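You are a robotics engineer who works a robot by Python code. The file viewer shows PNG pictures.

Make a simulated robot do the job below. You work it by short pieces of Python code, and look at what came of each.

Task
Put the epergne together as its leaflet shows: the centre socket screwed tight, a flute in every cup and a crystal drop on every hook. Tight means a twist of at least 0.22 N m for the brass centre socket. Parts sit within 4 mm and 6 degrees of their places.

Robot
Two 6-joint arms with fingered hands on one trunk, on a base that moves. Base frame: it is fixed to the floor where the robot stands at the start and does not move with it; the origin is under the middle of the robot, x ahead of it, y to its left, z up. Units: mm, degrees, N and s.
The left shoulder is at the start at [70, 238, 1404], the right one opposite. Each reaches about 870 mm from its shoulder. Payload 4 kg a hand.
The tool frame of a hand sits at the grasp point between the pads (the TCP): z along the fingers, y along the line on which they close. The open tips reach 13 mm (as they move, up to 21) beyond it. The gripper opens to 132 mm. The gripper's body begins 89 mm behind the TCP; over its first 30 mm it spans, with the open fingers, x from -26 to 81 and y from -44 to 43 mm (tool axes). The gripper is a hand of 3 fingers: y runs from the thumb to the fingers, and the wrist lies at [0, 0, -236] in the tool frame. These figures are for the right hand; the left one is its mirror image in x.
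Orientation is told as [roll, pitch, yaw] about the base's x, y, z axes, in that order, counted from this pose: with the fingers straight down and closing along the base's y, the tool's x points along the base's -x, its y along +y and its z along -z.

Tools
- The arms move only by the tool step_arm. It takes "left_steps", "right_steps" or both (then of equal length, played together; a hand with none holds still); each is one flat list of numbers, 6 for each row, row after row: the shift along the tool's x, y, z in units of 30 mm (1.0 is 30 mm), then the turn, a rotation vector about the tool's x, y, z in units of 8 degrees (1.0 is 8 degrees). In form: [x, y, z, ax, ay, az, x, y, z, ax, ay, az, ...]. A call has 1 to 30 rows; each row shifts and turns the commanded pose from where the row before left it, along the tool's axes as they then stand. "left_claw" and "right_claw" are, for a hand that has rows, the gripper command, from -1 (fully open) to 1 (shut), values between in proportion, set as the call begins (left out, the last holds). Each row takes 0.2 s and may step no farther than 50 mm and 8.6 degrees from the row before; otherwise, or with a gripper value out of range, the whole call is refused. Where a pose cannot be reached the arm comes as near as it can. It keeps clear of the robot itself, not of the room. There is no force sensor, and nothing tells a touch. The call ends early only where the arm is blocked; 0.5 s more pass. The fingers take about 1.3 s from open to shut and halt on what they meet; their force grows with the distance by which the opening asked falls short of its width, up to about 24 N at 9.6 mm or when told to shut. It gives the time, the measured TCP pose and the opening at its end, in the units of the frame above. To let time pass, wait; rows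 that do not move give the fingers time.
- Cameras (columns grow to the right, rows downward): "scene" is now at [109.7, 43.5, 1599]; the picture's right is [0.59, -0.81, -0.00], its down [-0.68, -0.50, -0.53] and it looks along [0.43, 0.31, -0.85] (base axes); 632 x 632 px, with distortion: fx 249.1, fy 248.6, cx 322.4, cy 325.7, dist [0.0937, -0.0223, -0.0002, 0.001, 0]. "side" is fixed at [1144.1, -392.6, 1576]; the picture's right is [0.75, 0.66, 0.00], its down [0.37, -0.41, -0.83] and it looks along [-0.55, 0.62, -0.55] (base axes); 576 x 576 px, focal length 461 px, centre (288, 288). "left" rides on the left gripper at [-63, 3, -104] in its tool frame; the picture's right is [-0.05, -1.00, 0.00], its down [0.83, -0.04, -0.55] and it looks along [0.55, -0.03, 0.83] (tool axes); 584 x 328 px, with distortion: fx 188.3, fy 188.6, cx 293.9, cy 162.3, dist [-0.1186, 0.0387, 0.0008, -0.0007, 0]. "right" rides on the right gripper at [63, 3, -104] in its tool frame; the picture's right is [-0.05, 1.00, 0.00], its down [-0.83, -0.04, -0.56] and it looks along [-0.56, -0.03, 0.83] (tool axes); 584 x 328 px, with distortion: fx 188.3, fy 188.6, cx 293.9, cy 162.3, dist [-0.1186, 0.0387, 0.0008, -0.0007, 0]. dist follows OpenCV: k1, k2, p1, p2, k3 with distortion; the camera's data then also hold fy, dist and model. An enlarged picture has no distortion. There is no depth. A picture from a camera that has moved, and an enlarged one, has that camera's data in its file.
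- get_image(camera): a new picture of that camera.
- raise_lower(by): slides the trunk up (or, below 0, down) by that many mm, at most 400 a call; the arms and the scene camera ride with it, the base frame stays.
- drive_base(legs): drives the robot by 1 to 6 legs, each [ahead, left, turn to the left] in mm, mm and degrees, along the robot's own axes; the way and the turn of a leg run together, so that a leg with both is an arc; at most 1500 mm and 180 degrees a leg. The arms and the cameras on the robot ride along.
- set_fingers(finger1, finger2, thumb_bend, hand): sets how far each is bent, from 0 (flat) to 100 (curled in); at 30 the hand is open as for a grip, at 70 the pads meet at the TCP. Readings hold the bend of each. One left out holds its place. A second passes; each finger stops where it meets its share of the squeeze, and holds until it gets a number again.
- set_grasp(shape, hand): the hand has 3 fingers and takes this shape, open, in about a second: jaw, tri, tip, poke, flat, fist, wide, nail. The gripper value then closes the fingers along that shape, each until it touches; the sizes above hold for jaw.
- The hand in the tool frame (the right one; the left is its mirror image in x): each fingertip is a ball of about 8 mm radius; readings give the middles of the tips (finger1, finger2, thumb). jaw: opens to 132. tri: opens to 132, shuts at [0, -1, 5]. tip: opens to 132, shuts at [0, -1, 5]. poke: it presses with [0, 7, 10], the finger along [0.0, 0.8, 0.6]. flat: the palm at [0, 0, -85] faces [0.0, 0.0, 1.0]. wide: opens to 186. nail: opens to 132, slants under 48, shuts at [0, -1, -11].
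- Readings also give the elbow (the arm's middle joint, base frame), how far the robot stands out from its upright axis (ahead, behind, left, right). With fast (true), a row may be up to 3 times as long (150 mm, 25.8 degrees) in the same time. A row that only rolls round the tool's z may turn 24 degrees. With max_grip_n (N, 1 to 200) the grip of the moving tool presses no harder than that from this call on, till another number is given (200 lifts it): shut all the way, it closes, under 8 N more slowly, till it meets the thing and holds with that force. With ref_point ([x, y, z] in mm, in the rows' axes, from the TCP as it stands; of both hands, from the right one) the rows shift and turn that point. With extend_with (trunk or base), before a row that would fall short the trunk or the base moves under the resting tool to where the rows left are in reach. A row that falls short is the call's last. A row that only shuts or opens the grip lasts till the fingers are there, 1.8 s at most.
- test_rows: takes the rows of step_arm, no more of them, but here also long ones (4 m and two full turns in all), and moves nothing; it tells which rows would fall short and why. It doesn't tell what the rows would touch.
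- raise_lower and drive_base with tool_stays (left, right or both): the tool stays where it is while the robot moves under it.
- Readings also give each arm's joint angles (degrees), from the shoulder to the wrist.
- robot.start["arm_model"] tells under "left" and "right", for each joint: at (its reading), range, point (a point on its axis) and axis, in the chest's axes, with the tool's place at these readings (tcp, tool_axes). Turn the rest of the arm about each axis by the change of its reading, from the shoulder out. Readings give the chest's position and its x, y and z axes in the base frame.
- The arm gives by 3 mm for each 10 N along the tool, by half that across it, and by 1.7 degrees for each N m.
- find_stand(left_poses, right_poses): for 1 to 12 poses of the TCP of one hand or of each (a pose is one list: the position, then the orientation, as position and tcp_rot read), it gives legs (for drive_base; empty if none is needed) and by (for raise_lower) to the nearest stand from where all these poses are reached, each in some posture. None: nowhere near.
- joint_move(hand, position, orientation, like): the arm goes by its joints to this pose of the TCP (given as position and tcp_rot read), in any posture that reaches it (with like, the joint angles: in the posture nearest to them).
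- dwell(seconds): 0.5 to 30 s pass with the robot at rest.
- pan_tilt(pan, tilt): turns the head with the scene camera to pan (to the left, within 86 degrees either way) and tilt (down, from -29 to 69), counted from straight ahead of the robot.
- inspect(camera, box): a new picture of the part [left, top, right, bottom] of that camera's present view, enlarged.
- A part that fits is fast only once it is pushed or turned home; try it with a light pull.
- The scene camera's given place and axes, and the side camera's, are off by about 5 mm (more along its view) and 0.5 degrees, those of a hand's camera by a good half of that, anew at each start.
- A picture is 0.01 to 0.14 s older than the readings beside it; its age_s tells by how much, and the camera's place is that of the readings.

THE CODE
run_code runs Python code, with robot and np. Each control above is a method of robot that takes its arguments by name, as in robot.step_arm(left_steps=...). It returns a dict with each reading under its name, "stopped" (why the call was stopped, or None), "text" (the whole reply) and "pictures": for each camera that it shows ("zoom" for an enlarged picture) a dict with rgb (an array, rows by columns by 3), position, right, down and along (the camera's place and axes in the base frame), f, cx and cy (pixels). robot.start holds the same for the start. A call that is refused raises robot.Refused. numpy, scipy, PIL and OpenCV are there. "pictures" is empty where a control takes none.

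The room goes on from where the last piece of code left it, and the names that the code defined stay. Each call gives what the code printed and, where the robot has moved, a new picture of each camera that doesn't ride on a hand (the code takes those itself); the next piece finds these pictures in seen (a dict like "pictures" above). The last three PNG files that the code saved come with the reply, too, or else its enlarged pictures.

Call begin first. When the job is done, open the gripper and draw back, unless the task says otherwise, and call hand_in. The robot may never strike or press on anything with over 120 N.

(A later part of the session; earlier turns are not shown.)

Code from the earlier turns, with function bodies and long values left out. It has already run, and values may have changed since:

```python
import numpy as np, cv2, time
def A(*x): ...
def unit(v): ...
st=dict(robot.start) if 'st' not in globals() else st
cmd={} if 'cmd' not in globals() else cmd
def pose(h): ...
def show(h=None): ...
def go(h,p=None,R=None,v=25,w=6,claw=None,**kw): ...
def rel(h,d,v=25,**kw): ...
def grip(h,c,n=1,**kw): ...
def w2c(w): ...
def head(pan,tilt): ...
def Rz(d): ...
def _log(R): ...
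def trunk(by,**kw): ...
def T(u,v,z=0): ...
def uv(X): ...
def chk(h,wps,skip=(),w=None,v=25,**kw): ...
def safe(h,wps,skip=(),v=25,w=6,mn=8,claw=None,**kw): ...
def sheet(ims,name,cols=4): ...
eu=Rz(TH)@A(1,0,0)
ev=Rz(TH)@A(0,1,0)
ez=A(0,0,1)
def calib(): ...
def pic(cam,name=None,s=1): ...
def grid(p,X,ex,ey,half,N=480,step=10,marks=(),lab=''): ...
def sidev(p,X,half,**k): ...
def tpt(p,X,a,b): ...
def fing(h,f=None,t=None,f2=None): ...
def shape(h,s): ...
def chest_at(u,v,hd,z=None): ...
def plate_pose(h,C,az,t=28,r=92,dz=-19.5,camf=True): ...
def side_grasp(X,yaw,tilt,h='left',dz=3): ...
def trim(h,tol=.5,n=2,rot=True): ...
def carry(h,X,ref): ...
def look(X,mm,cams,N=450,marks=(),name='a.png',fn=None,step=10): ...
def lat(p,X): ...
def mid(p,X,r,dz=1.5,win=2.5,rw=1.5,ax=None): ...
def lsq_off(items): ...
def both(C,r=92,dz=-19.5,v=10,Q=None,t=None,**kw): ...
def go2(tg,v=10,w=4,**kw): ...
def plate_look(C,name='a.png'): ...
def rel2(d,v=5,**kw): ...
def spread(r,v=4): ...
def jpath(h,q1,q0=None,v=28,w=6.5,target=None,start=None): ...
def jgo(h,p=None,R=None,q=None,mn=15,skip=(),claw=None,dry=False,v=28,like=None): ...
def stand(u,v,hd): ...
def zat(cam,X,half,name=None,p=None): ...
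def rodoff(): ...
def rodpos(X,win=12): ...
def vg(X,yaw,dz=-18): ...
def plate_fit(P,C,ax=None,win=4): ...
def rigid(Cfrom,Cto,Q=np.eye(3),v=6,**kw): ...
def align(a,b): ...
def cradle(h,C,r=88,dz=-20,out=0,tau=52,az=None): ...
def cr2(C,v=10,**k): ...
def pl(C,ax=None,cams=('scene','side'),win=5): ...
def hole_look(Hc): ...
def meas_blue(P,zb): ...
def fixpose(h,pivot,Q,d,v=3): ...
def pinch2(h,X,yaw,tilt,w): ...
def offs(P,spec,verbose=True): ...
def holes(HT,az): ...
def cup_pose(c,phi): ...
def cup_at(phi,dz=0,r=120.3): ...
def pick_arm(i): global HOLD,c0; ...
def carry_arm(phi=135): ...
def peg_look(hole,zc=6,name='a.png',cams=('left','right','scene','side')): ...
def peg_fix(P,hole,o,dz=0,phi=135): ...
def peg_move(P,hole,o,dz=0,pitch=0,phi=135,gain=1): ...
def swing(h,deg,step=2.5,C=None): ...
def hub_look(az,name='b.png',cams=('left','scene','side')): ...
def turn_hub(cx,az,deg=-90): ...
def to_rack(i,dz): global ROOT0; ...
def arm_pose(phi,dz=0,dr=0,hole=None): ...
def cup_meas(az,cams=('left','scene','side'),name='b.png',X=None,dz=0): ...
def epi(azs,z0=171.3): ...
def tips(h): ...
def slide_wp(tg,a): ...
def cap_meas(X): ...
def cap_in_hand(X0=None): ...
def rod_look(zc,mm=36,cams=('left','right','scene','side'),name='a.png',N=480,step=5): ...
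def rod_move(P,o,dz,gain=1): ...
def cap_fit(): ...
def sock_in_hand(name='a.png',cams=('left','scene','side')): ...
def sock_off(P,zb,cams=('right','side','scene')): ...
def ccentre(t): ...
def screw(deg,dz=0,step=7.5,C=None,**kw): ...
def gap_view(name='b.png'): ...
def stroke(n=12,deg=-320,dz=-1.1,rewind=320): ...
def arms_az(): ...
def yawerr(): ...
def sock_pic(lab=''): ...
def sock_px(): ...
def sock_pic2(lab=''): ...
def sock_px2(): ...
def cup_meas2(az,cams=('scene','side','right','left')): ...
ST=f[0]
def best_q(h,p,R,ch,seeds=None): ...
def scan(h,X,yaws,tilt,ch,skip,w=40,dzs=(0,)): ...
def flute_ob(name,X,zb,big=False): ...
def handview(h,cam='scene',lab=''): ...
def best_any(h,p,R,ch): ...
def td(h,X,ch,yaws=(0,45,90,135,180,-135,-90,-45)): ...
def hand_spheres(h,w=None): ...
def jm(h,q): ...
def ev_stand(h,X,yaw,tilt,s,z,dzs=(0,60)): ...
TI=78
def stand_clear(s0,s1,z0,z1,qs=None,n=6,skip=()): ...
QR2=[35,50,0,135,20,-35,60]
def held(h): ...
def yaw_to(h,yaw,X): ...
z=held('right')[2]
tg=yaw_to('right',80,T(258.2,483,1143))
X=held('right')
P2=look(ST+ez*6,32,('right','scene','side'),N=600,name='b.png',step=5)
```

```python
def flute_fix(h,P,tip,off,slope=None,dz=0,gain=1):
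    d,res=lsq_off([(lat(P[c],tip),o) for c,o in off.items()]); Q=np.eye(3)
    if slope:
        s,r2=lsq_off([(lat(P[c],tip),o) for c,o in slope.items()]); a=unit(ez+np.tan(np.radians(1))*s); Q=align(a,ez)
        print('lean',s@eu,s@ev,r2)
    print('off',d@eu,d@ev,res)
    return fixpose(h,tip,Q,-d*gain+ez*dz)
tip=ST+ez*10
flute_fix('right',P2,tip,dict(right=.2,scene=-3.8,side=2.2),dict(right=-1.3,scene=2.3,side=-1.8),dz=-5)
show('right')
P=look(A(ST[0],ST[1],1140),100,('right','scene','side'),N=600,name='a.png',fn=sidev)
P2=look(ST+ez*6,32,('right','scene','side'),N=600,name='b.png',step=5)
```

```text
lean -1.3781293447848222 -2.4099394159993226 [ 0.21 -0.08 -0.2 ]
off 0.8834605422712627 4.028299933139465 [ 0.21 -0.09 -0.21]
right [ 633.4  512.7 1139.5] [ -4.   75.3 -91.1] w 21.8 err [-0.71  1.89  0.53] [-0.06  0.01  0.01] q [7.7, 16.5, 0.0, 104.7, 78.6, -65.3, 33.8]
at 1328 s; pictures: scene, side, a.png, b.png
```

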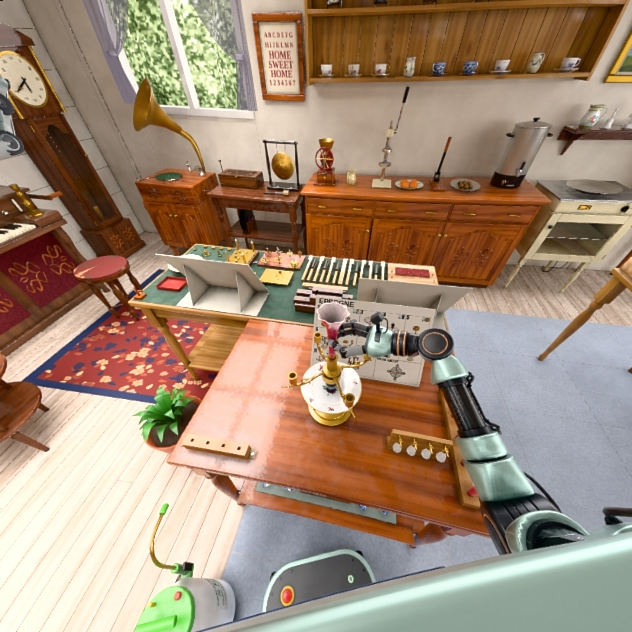

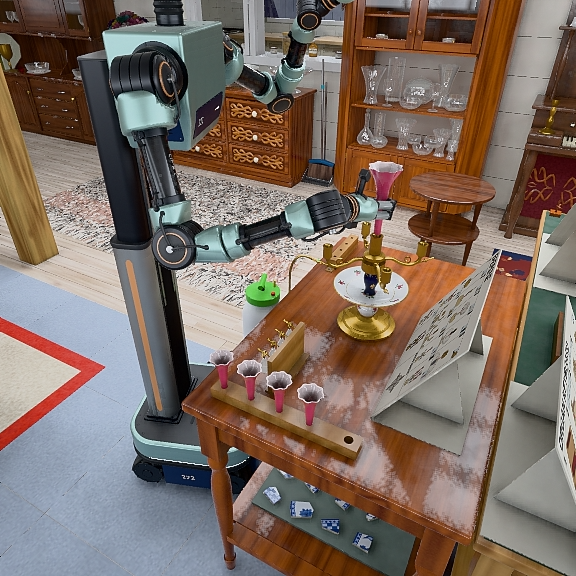

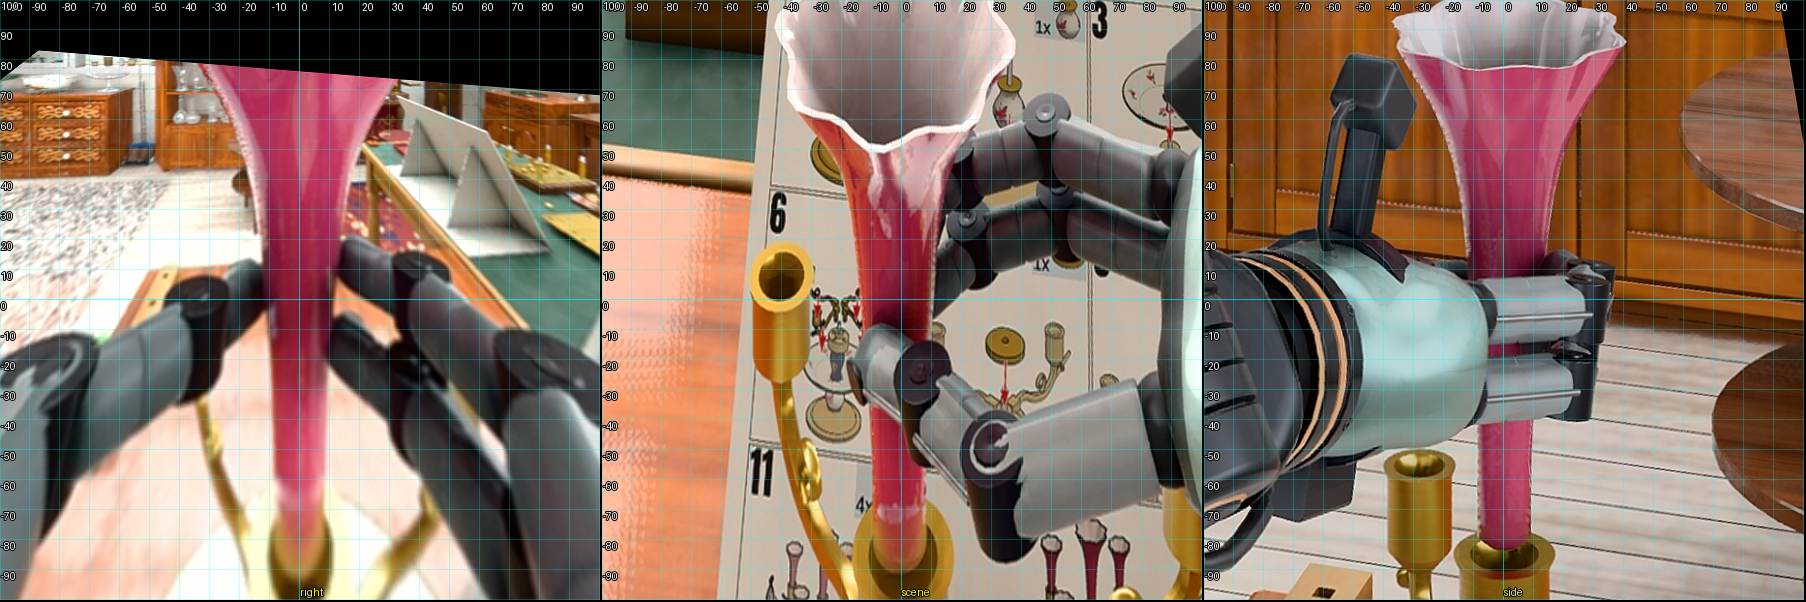

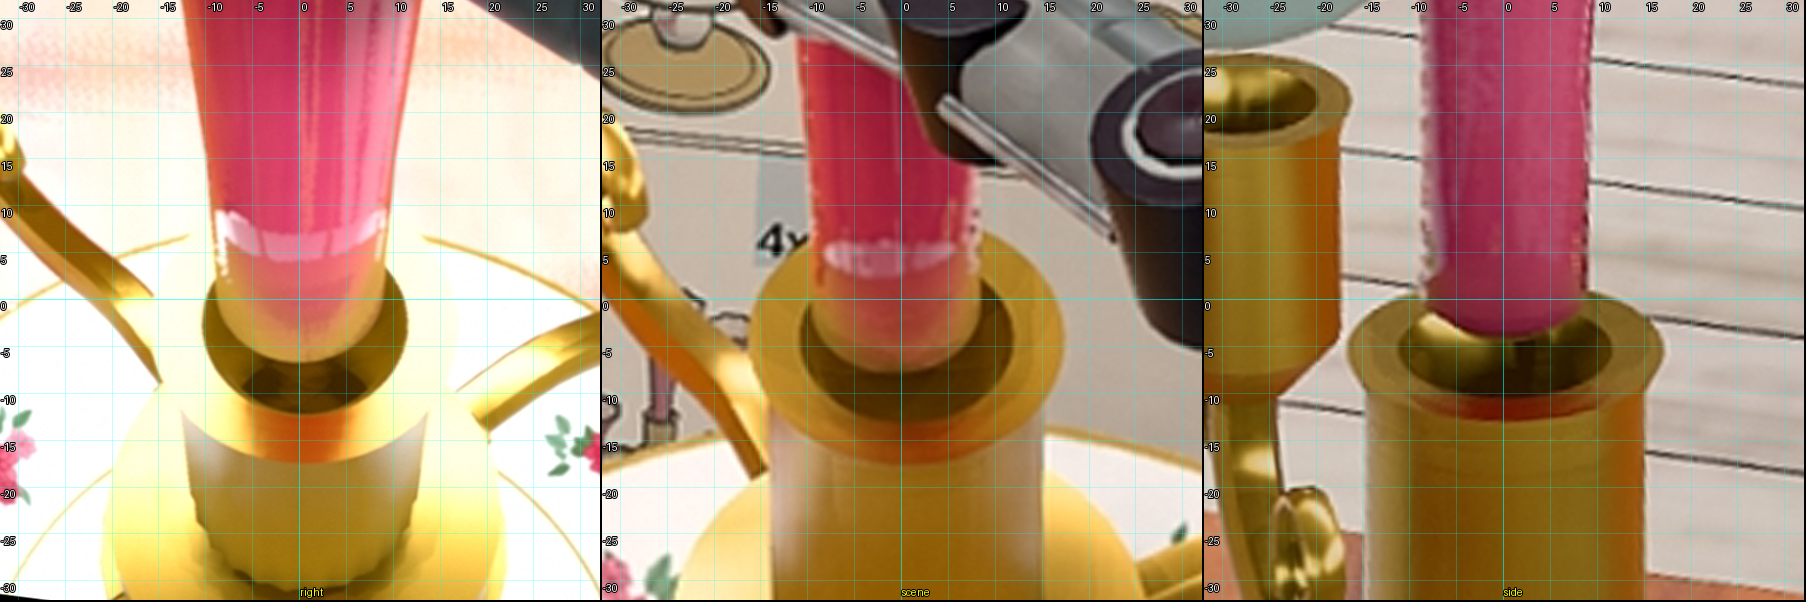

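```python
def lag(h):
    p,R=pose(h); c=cmd[h]; return p-c[0],np.degrees(_log(R@c[1].T))
def lower(h,steps,zlim=1.6,alim=.55,v=2):
    e0,a0=lag(h)
    for s in steps:
        rel(h,-ez*s,v=max(v,s/4.)); e,a=lag(h); e=e-e0; a=a-a0
        print(round(held(h)[2],1),e.round(1),a.round(2))
        if e[2]>zlim or np.linalg.norm(a)>alim: return True
    return False
flute_fix('right',P2,ST+ez*5,dict(right=-.5,scene=-1.2,side=-.1),dz=-6)
print(lower('right',[8,6,4,2,2,2,2,2,2,2,2]))
P=look(A(ST[0],ST[1],1105),100,('right','scene','side'),N=600,name='a.png',fn=sidev)
P2=look(ST+ez*6,32,('right','scene','side'),N=600,name='b.png',step=5)
```

```text
off -0.42367807284046666 1.1487061923572697 [-0.02  0.01  0.02]
1124.8 [0.6 1.3 0. ] [-0.1   0.05  0.19]
1118.9 [-0.1  0.3  0.1] [-0.2  0.   0.1]
1116.0 [-0.5  1.6  1.2] [-0.2   0.03 -0.  ]
1112.7 [ 0.2  2.1 -0.1] [-0.1  0.  -0. ]
1111.8 [-0.4  1.   1. ] [-0.1  -0.02  0.  ]
1108.2 [ 0.2  0.8 -0.6] [-0.1  -0.02 -0.1 ]
1108.4 [ 0.6 -0.5  1.6] [-0.   -0.05  0.01]
True
at 1334 s; pictures: scene, side, a.png, b.png
```

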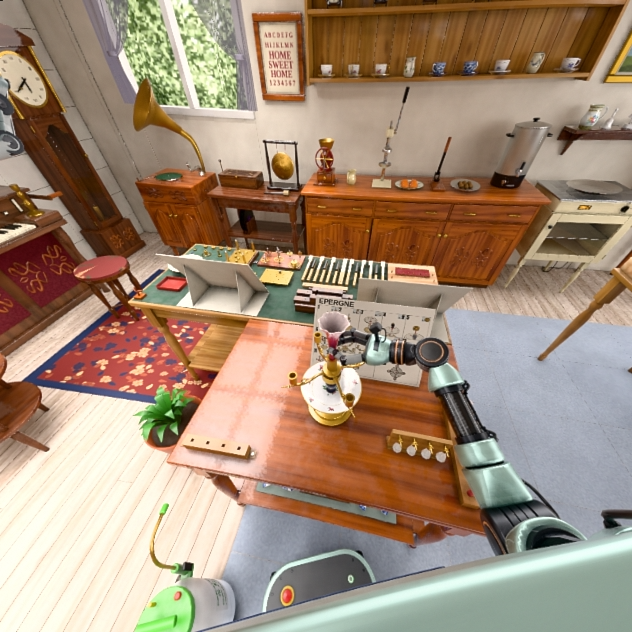

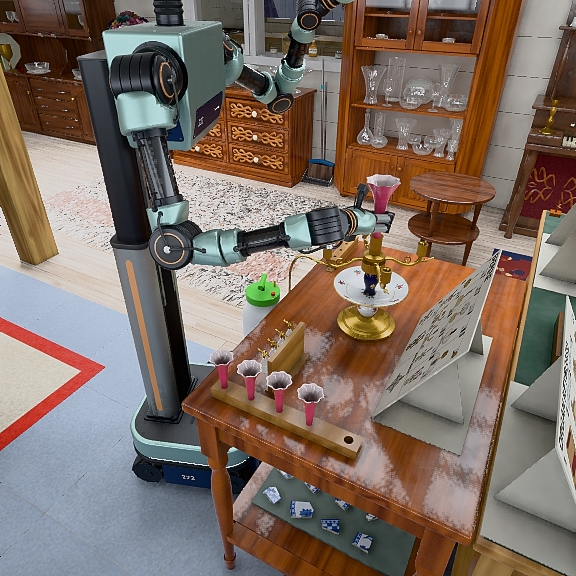

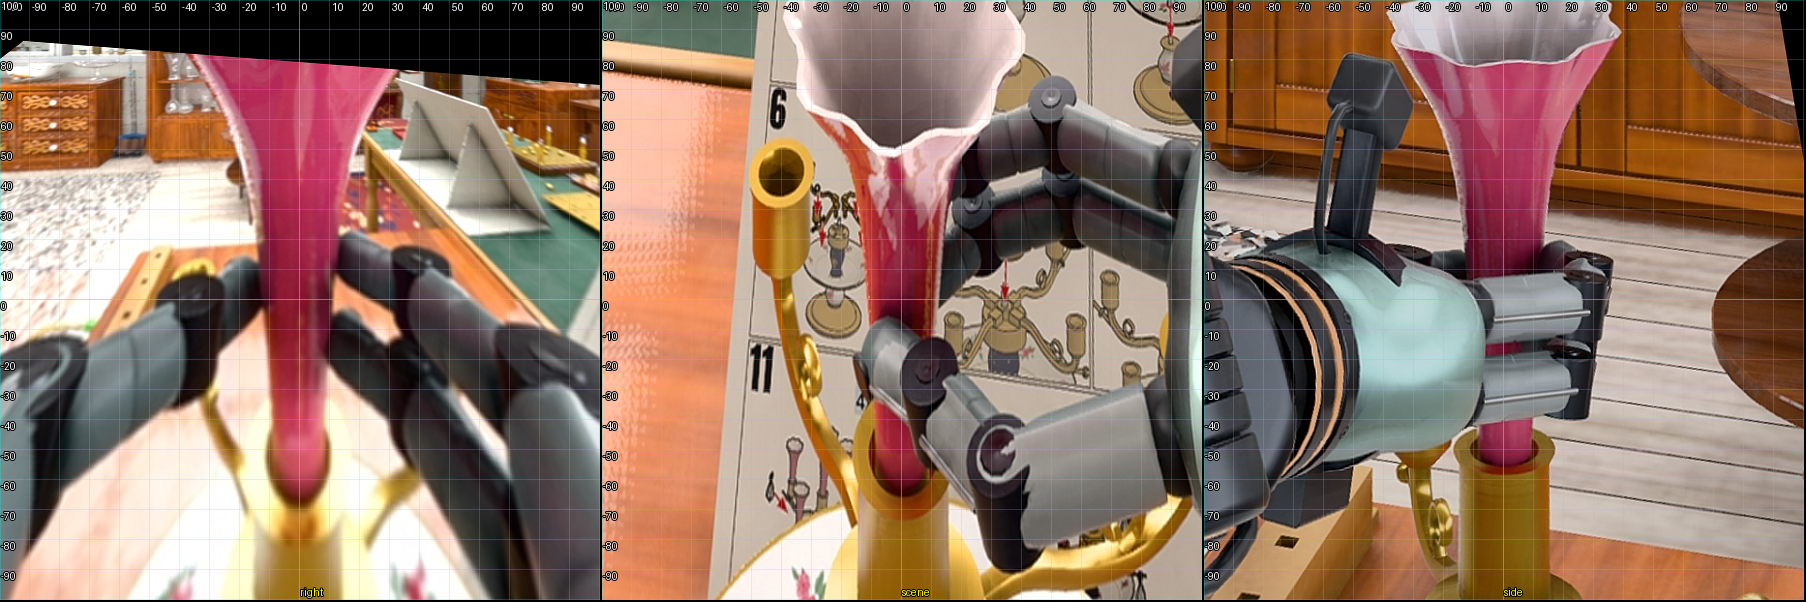

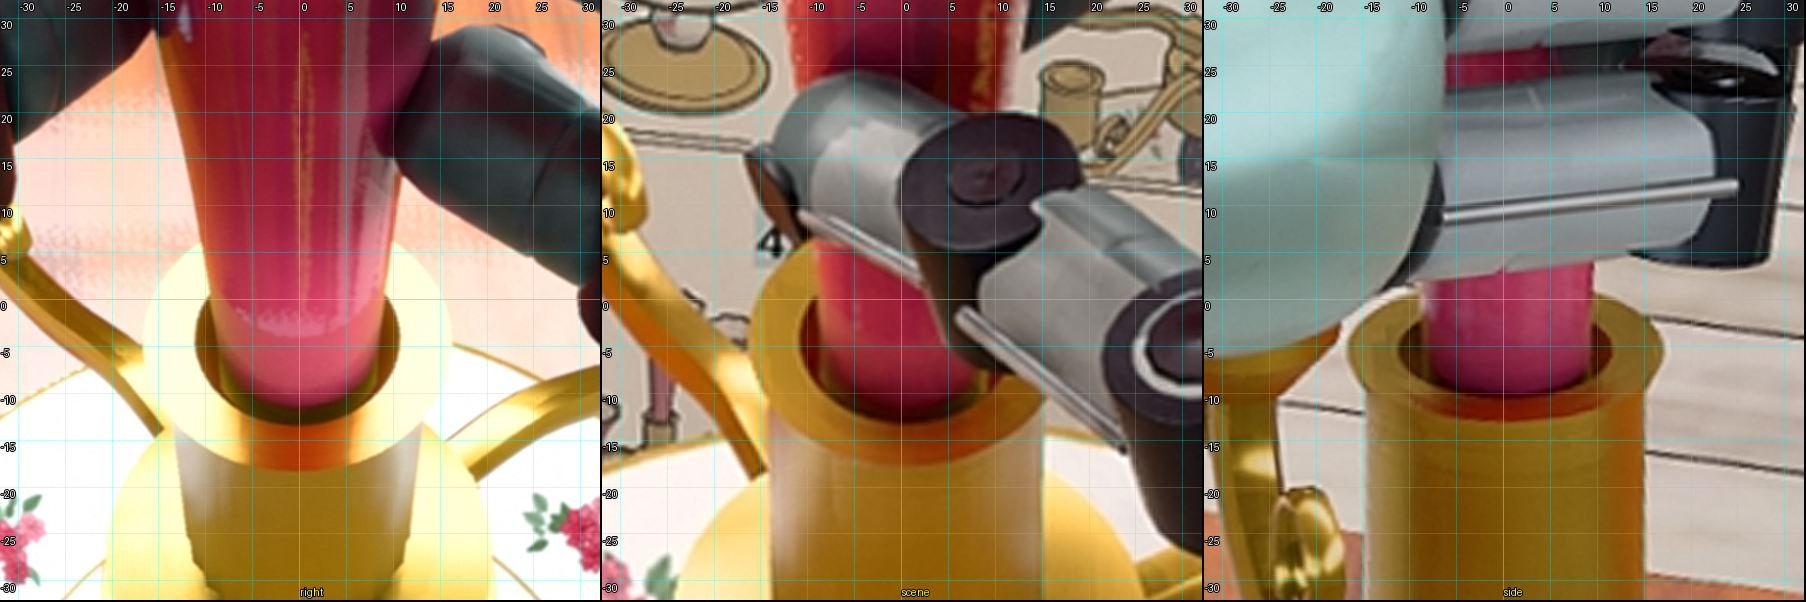

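```python
def lower(h,steps,zlim=2.6,alim=.45,v=2):
    e0,a0=lag(h); e0=A(0,0,0)
    for s in steps:
        rel(h,-ez*s,v=max(v,s/4.)); e,a=lag(h); e=e-e0; a=a-a0
        print(round(held(h)[2],1),round(cmd[h][0][2],1),e.round(1),a.round(2))
        if e[2]>zlim or np.linalg.norm(a)>alim: return True
    return False
print(lower('right',[2]*8)); print(st['right_fingertips'])
P=look(A(ST[0],ST[1],1105),100,('right','scene','side'),N=600,name='a.png',fn=sidev)
```

```text
1107.9 1105.0 [-1.6  0.8  3.9] [-0.   -0.08 -0.19]
True
[[12.0, 19.4, 3.8], [-12.6, 17.1, 4.1], [0.3, -19.0, 4.5]]
at 1335 s; pictures: scene, side, a.png
```

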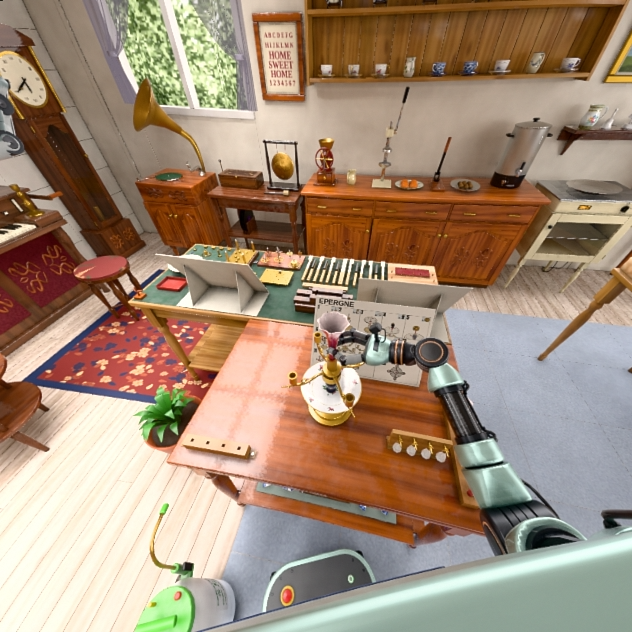

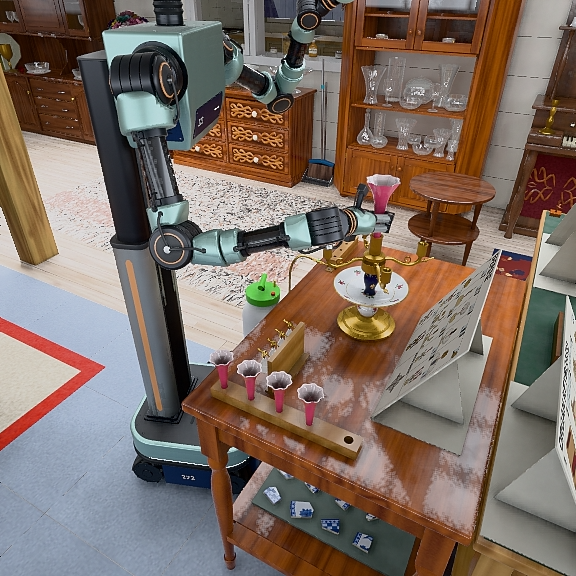

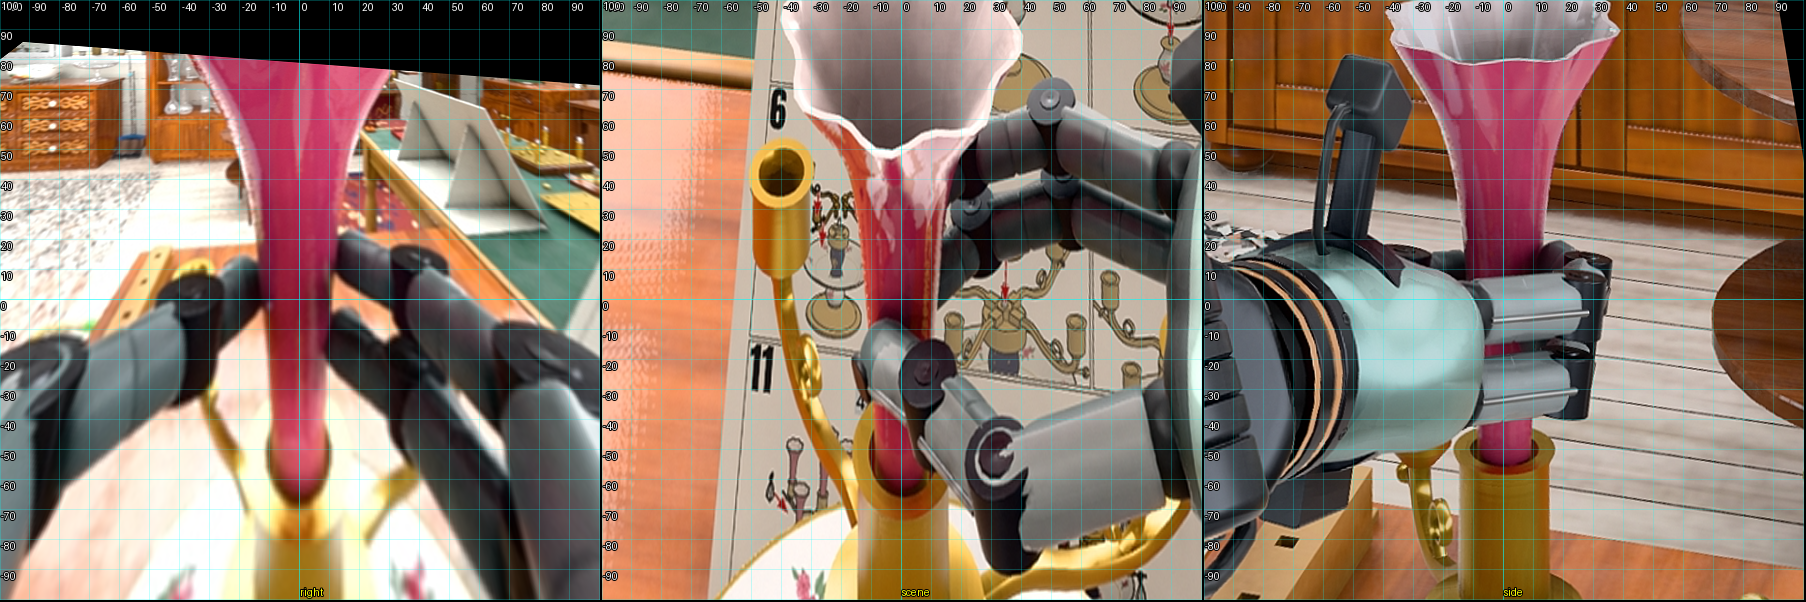

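```python
rel('right',ez*1.5,v=2); p0=cmd['right'][0].copy()
for d in (eu,ev,-eu,-ev,0*eu):
    go('right',p0+d*1.3,v=2); e,a=lag('right'); print(uv(held('right')).round(1),e.round(1),a.round(2))
P=look(A(ST[0],ST[1],1105),100,('right','scene','side'),N=600,name='a.png',fn=sidev)
```

```text
[ 260.   482.1 1108.1] [-1.1  0.7  2.6] [-0.06  0.01 -0.09]
[ 258.9  482.8 1107.9] [-0.8  0.2  2.4] [-0.06 -0.04 -0.09]
[ 258.3  481.2 1108.1] [-0.   0.1  2.6] [-0.16 -0.06 -0.08]
[ 258.6  481.1 1107.3] [-1.3  1.1  1.8] [-0.26 -0.04  0.11]
[ 258.5  481.  1108.2] [-1.1 -0.3  2.7] [-0.06 -0.01  0.01]
at 1338 s; pictures: scene, side, a.png
```

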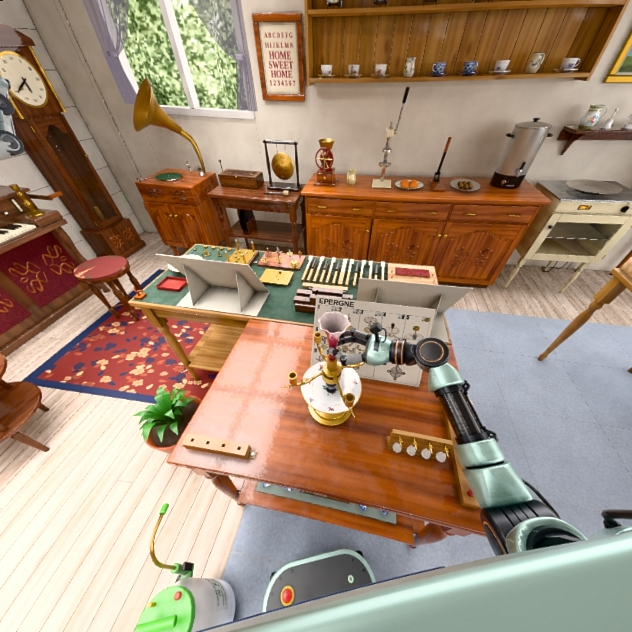

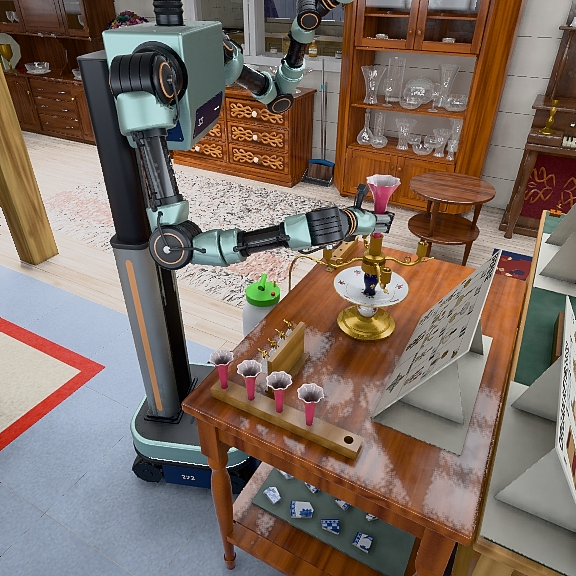

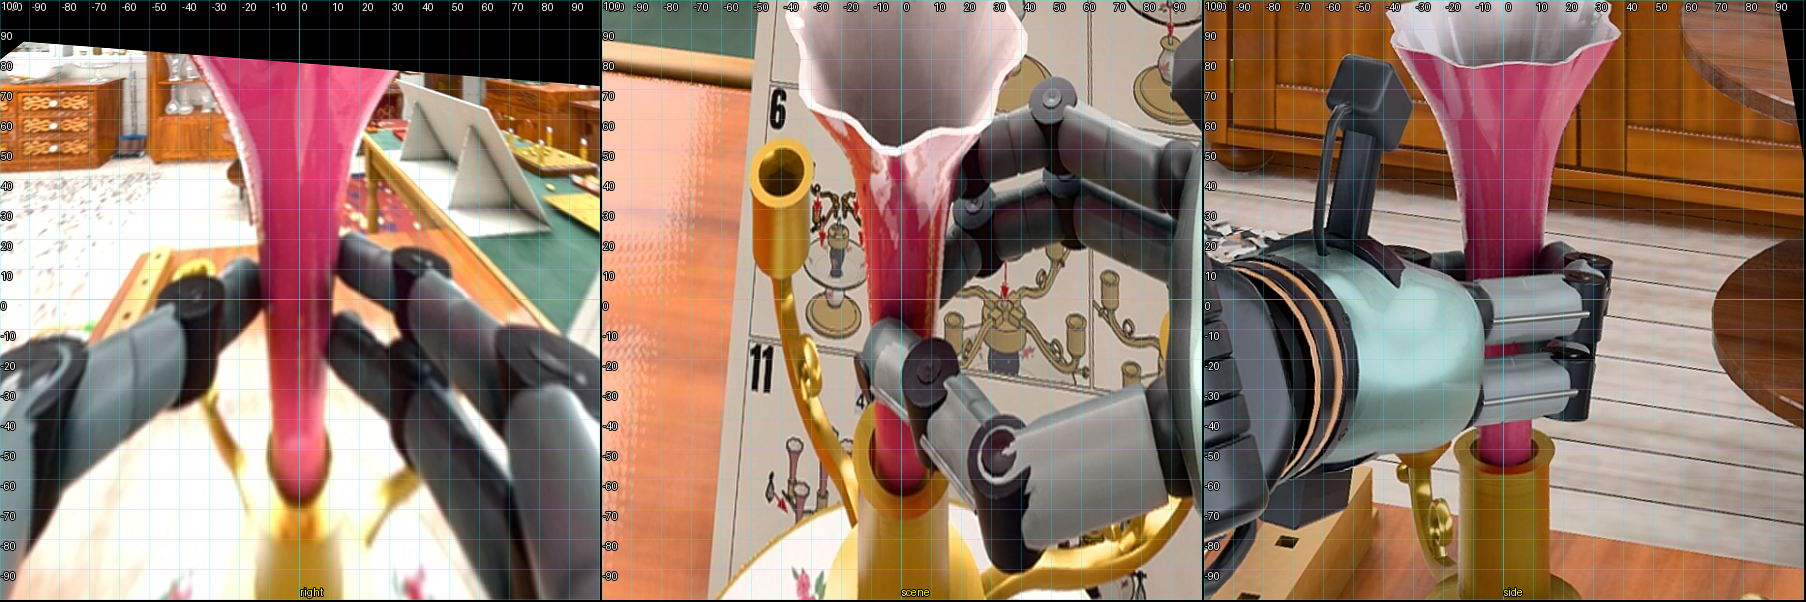

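```python
rel('right',ez*2,v=2)
grip('right',1,2,max_grip_n=4)
grip('right',w2c(28),3); grip('right',w2c(48),3); print(st['right_width'])
p,R=cmd['right']; b=unit(A(R[0,2],R[1,2],0))
flute_ob('bigflute',ST,1030,True)
safe('right',[(p-b*70,None)],v=12,mn=3)
P=look(A(ST[0],ST[1],1120),100,('right','scene','side'),N=600,name='a.png',fn=sidev)
P2=look(ST+ez*6,32,('right','scene','side'),N=600,name='b.png',step=5)
```

```text
47.4
at 1345 s; pictures: scene, side, a.png, b.png
```

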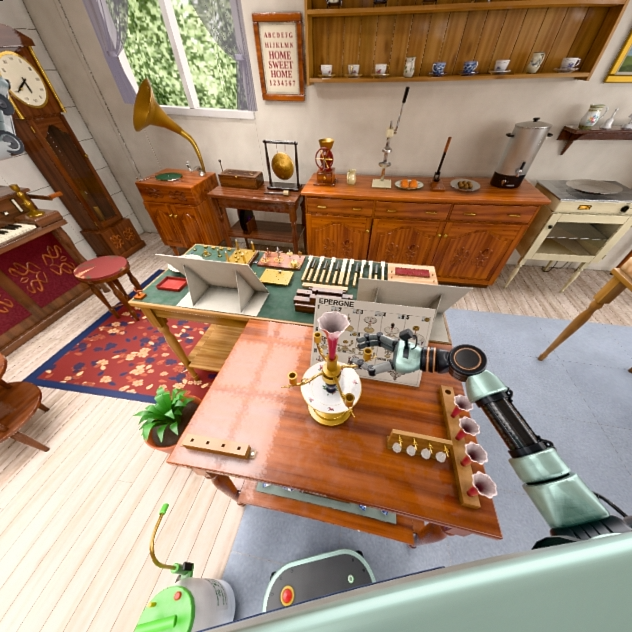

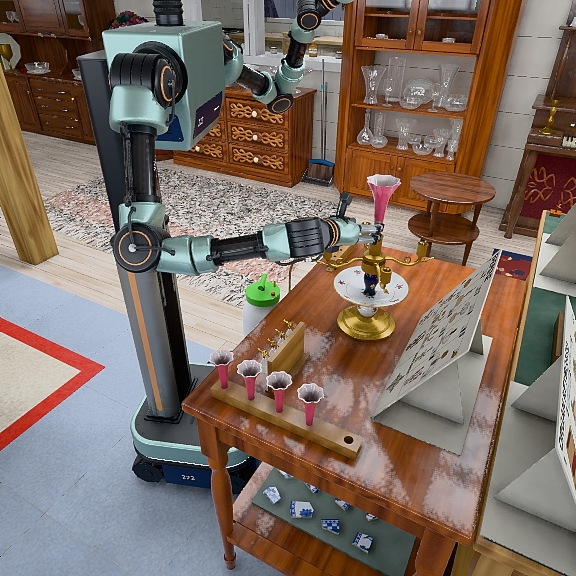

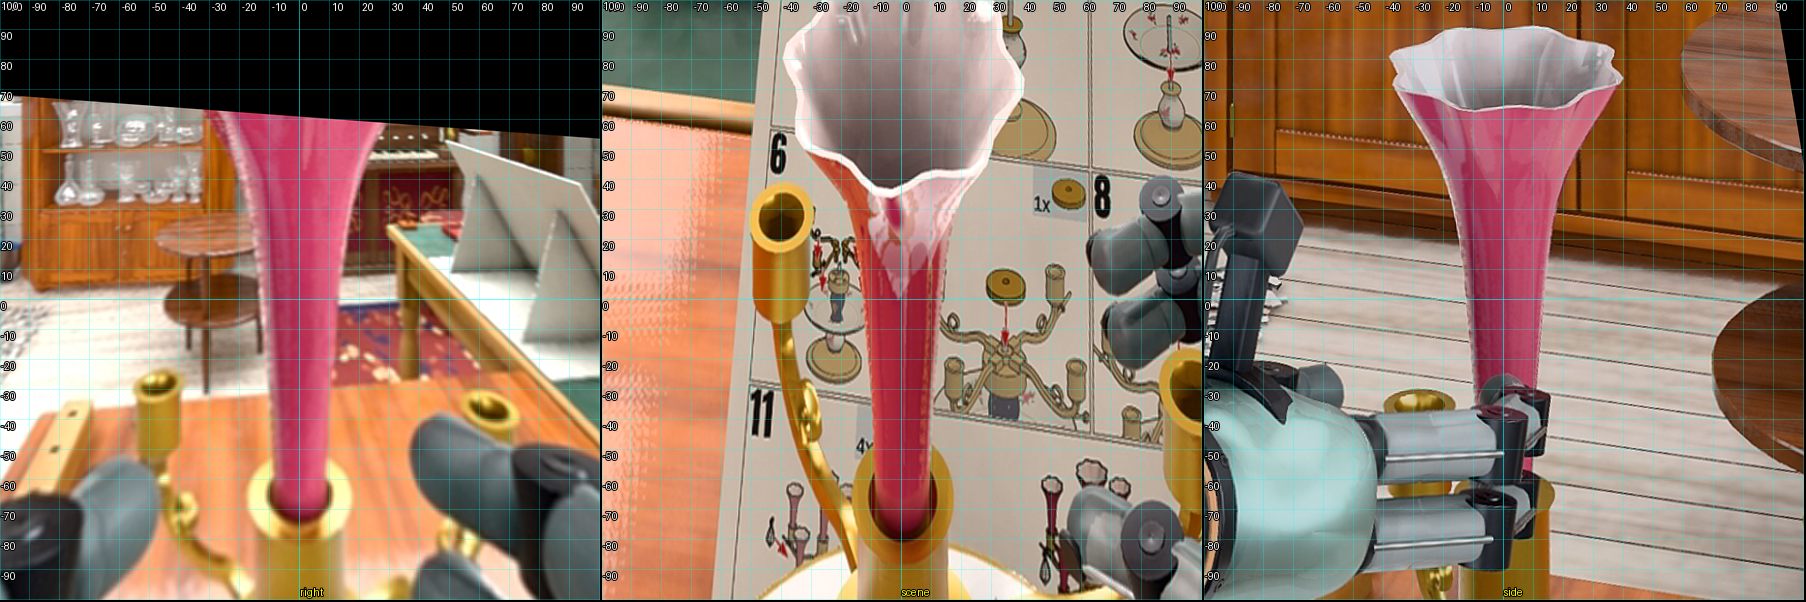

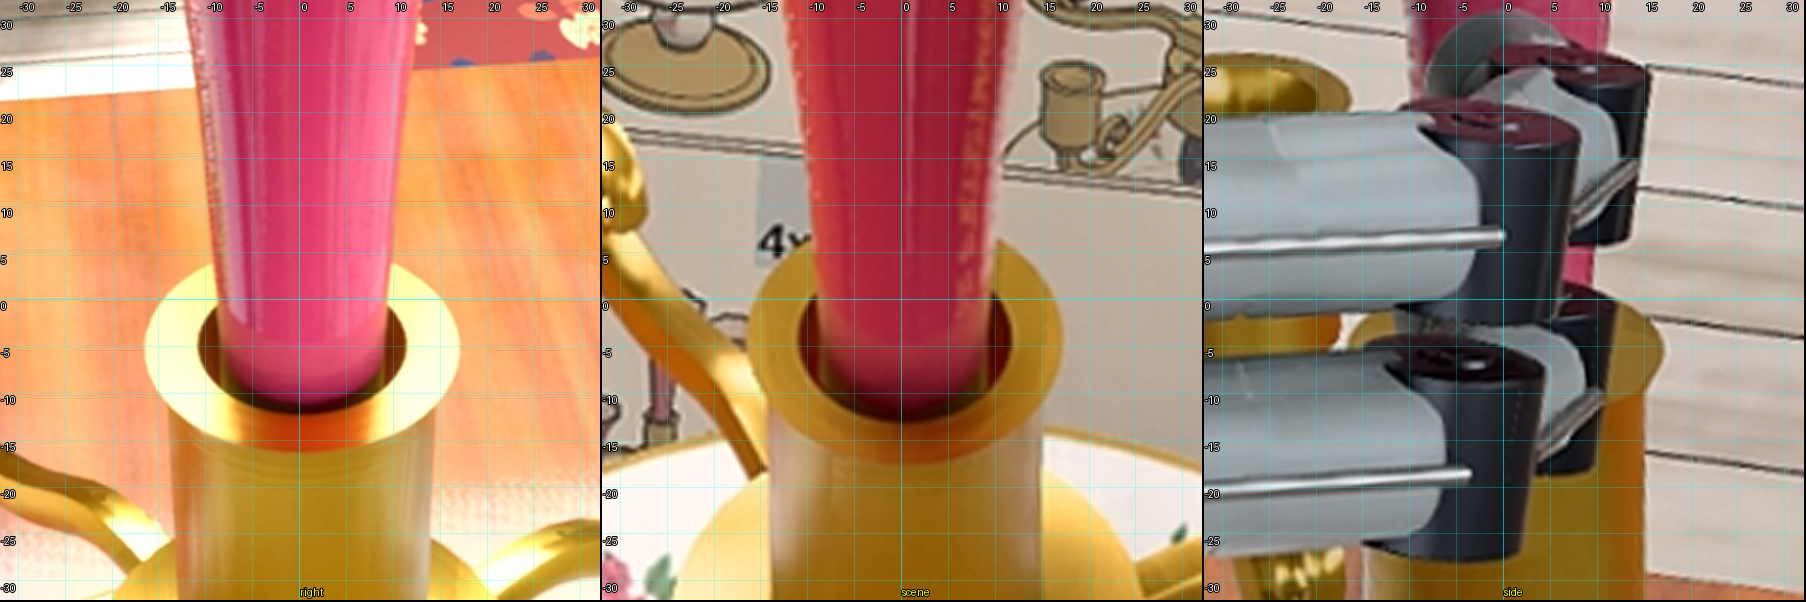

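```python
p,R=cmd['right']; safe('right',[(p-b*40+ez*60,None)])
FU=[69.5,141.5,213.5,285.5]
for s in [(-270,-200,0),(-330,-250,0),(-400,-250,0),(-330,-350,0),(-250,-350,25),(-150,-380,45),(-50,-400,45),(100,-350,70),(250,-330,90)]:
    for z in (1200,1300):
        print(s,z,[(y,(ev_stand('left',T(69.5,74.2,842),y,TI,s,z) or [None])[0],(ev_stand('left',T(141.5,74.2,842),y,TI,s,z) or [None])[0]) for y in (15,30,45)])
```

```text
(-270, -200, 0) 1200 [(15, None, None), (30, None, None), (45, None, None)]
(-270, -200, 0) 1300 [(15, 2, None), (30, None, None), (45, None, None)]
(-330, -250, 0) 1200 [(15, 4, 11), (30, None, None), (45, None, None)]
(-330, -250, 0) 1300 [(15, None, None), (30, None, None), (45, None, None)]
(-400, -250, 0) 1200 [(15, 10, 17), (30, None, 1), (45, None, None)]
(-400, -250, 0) 1300 [(15, None, None), (30, None, None), (45, None, None)]
(-330, -350, 0) 1200 [(15, None, None), (30, None, 5), (45, 3, 10)]
(-330, -350, 0) 1300 [(15, 18, 0), (30, None, None), (45, None, None)]
(-250, -350, 25) 1200 [(15, 6, 14), (30, 6, None), (45, None, None)]
(-250, -350, 25) 1300 [(15, 1, 4), (30, None, None), (45, None, None)]
(-150, -380, 45) 1200 [(15, 15, 8), (30, 5, None), (45, None, None)]
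(-150, -380, 45) 1300 [(15, 18, 9), (30, 7, None), (45, None, None)]
(-50, -400, 45) 1200 [(15, None, 15), (30, -2, 11), (45, 3, None)]
(-50, -400, 45) 1300 [(15, 12, 18), (30, 0, 9), (45, None, None)]
(100, -350, 70) 1200 [(15, 17, 16), (30, 4, 9), (45, 4, None)]
(100, -350, 70) 1300 [(15, 34, 21), (30, 23, 14), (45, 14, 0)]
(250, -330, 90) 1200 [(15, 33, 27), (30, 23, 18), (45, 9, 10)]
(250, -330, 90) 1300 [(15, 35, 25), (30, 35, 23), (45, 28, 17)]
at 1346 s; pictures: scene, side
```

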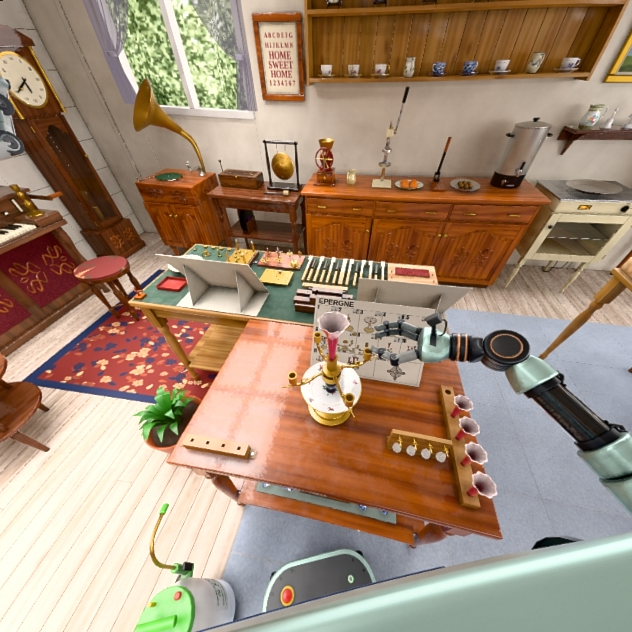

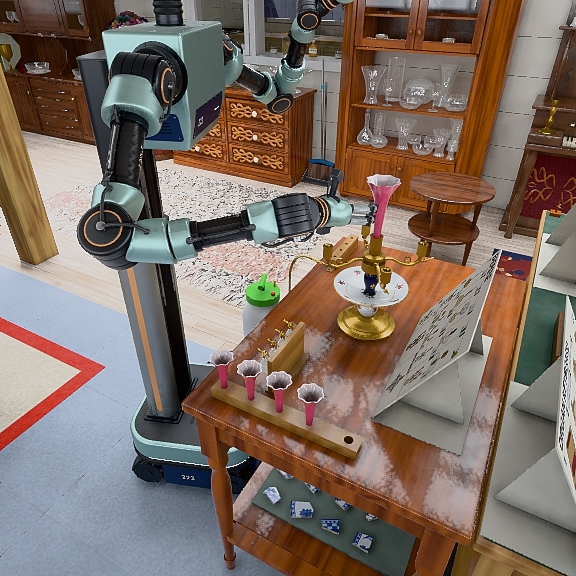

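```python
jgo('right',q=QR2,dry=True)
jgo('right',q=QR2)
print(uv(A(1144,-392,0)))
def floor_map(p,name,c=(0,-300),half=1200,N=900):
    im=grid(p,T(c[0],c[1],0),-ev,-eu,half,N=N,step=200); return im
ims=[]
head(-86,45); ims.append(floor_map(pic('scene','a.png',1.5),'x'))
head(-50,45); ims.append(floor_map(pic('scene'),'x'))
sheet(ims,'b.png',2)
print(st['stands out'])
```

```text
right [ 35  50   0 135  20 -35  60] [ 277.73  328.24 1631.99] (np.float64(0.0), np.float64(9.0), np.float64(3.9)) [('bigflute_3', (46, 'th', 4)), ('bigflute_2', (71, 'th', 3)), ('bigflute_1', (88, 'th', 2)), ('bigflute_0', (111, 'f', 0))]
[ 555.73 -514.92    0.  ]
[558.0, 251.0, 560.0, 575.0]
at 1355 s; pictures: scene, side, a.png, b.png
```

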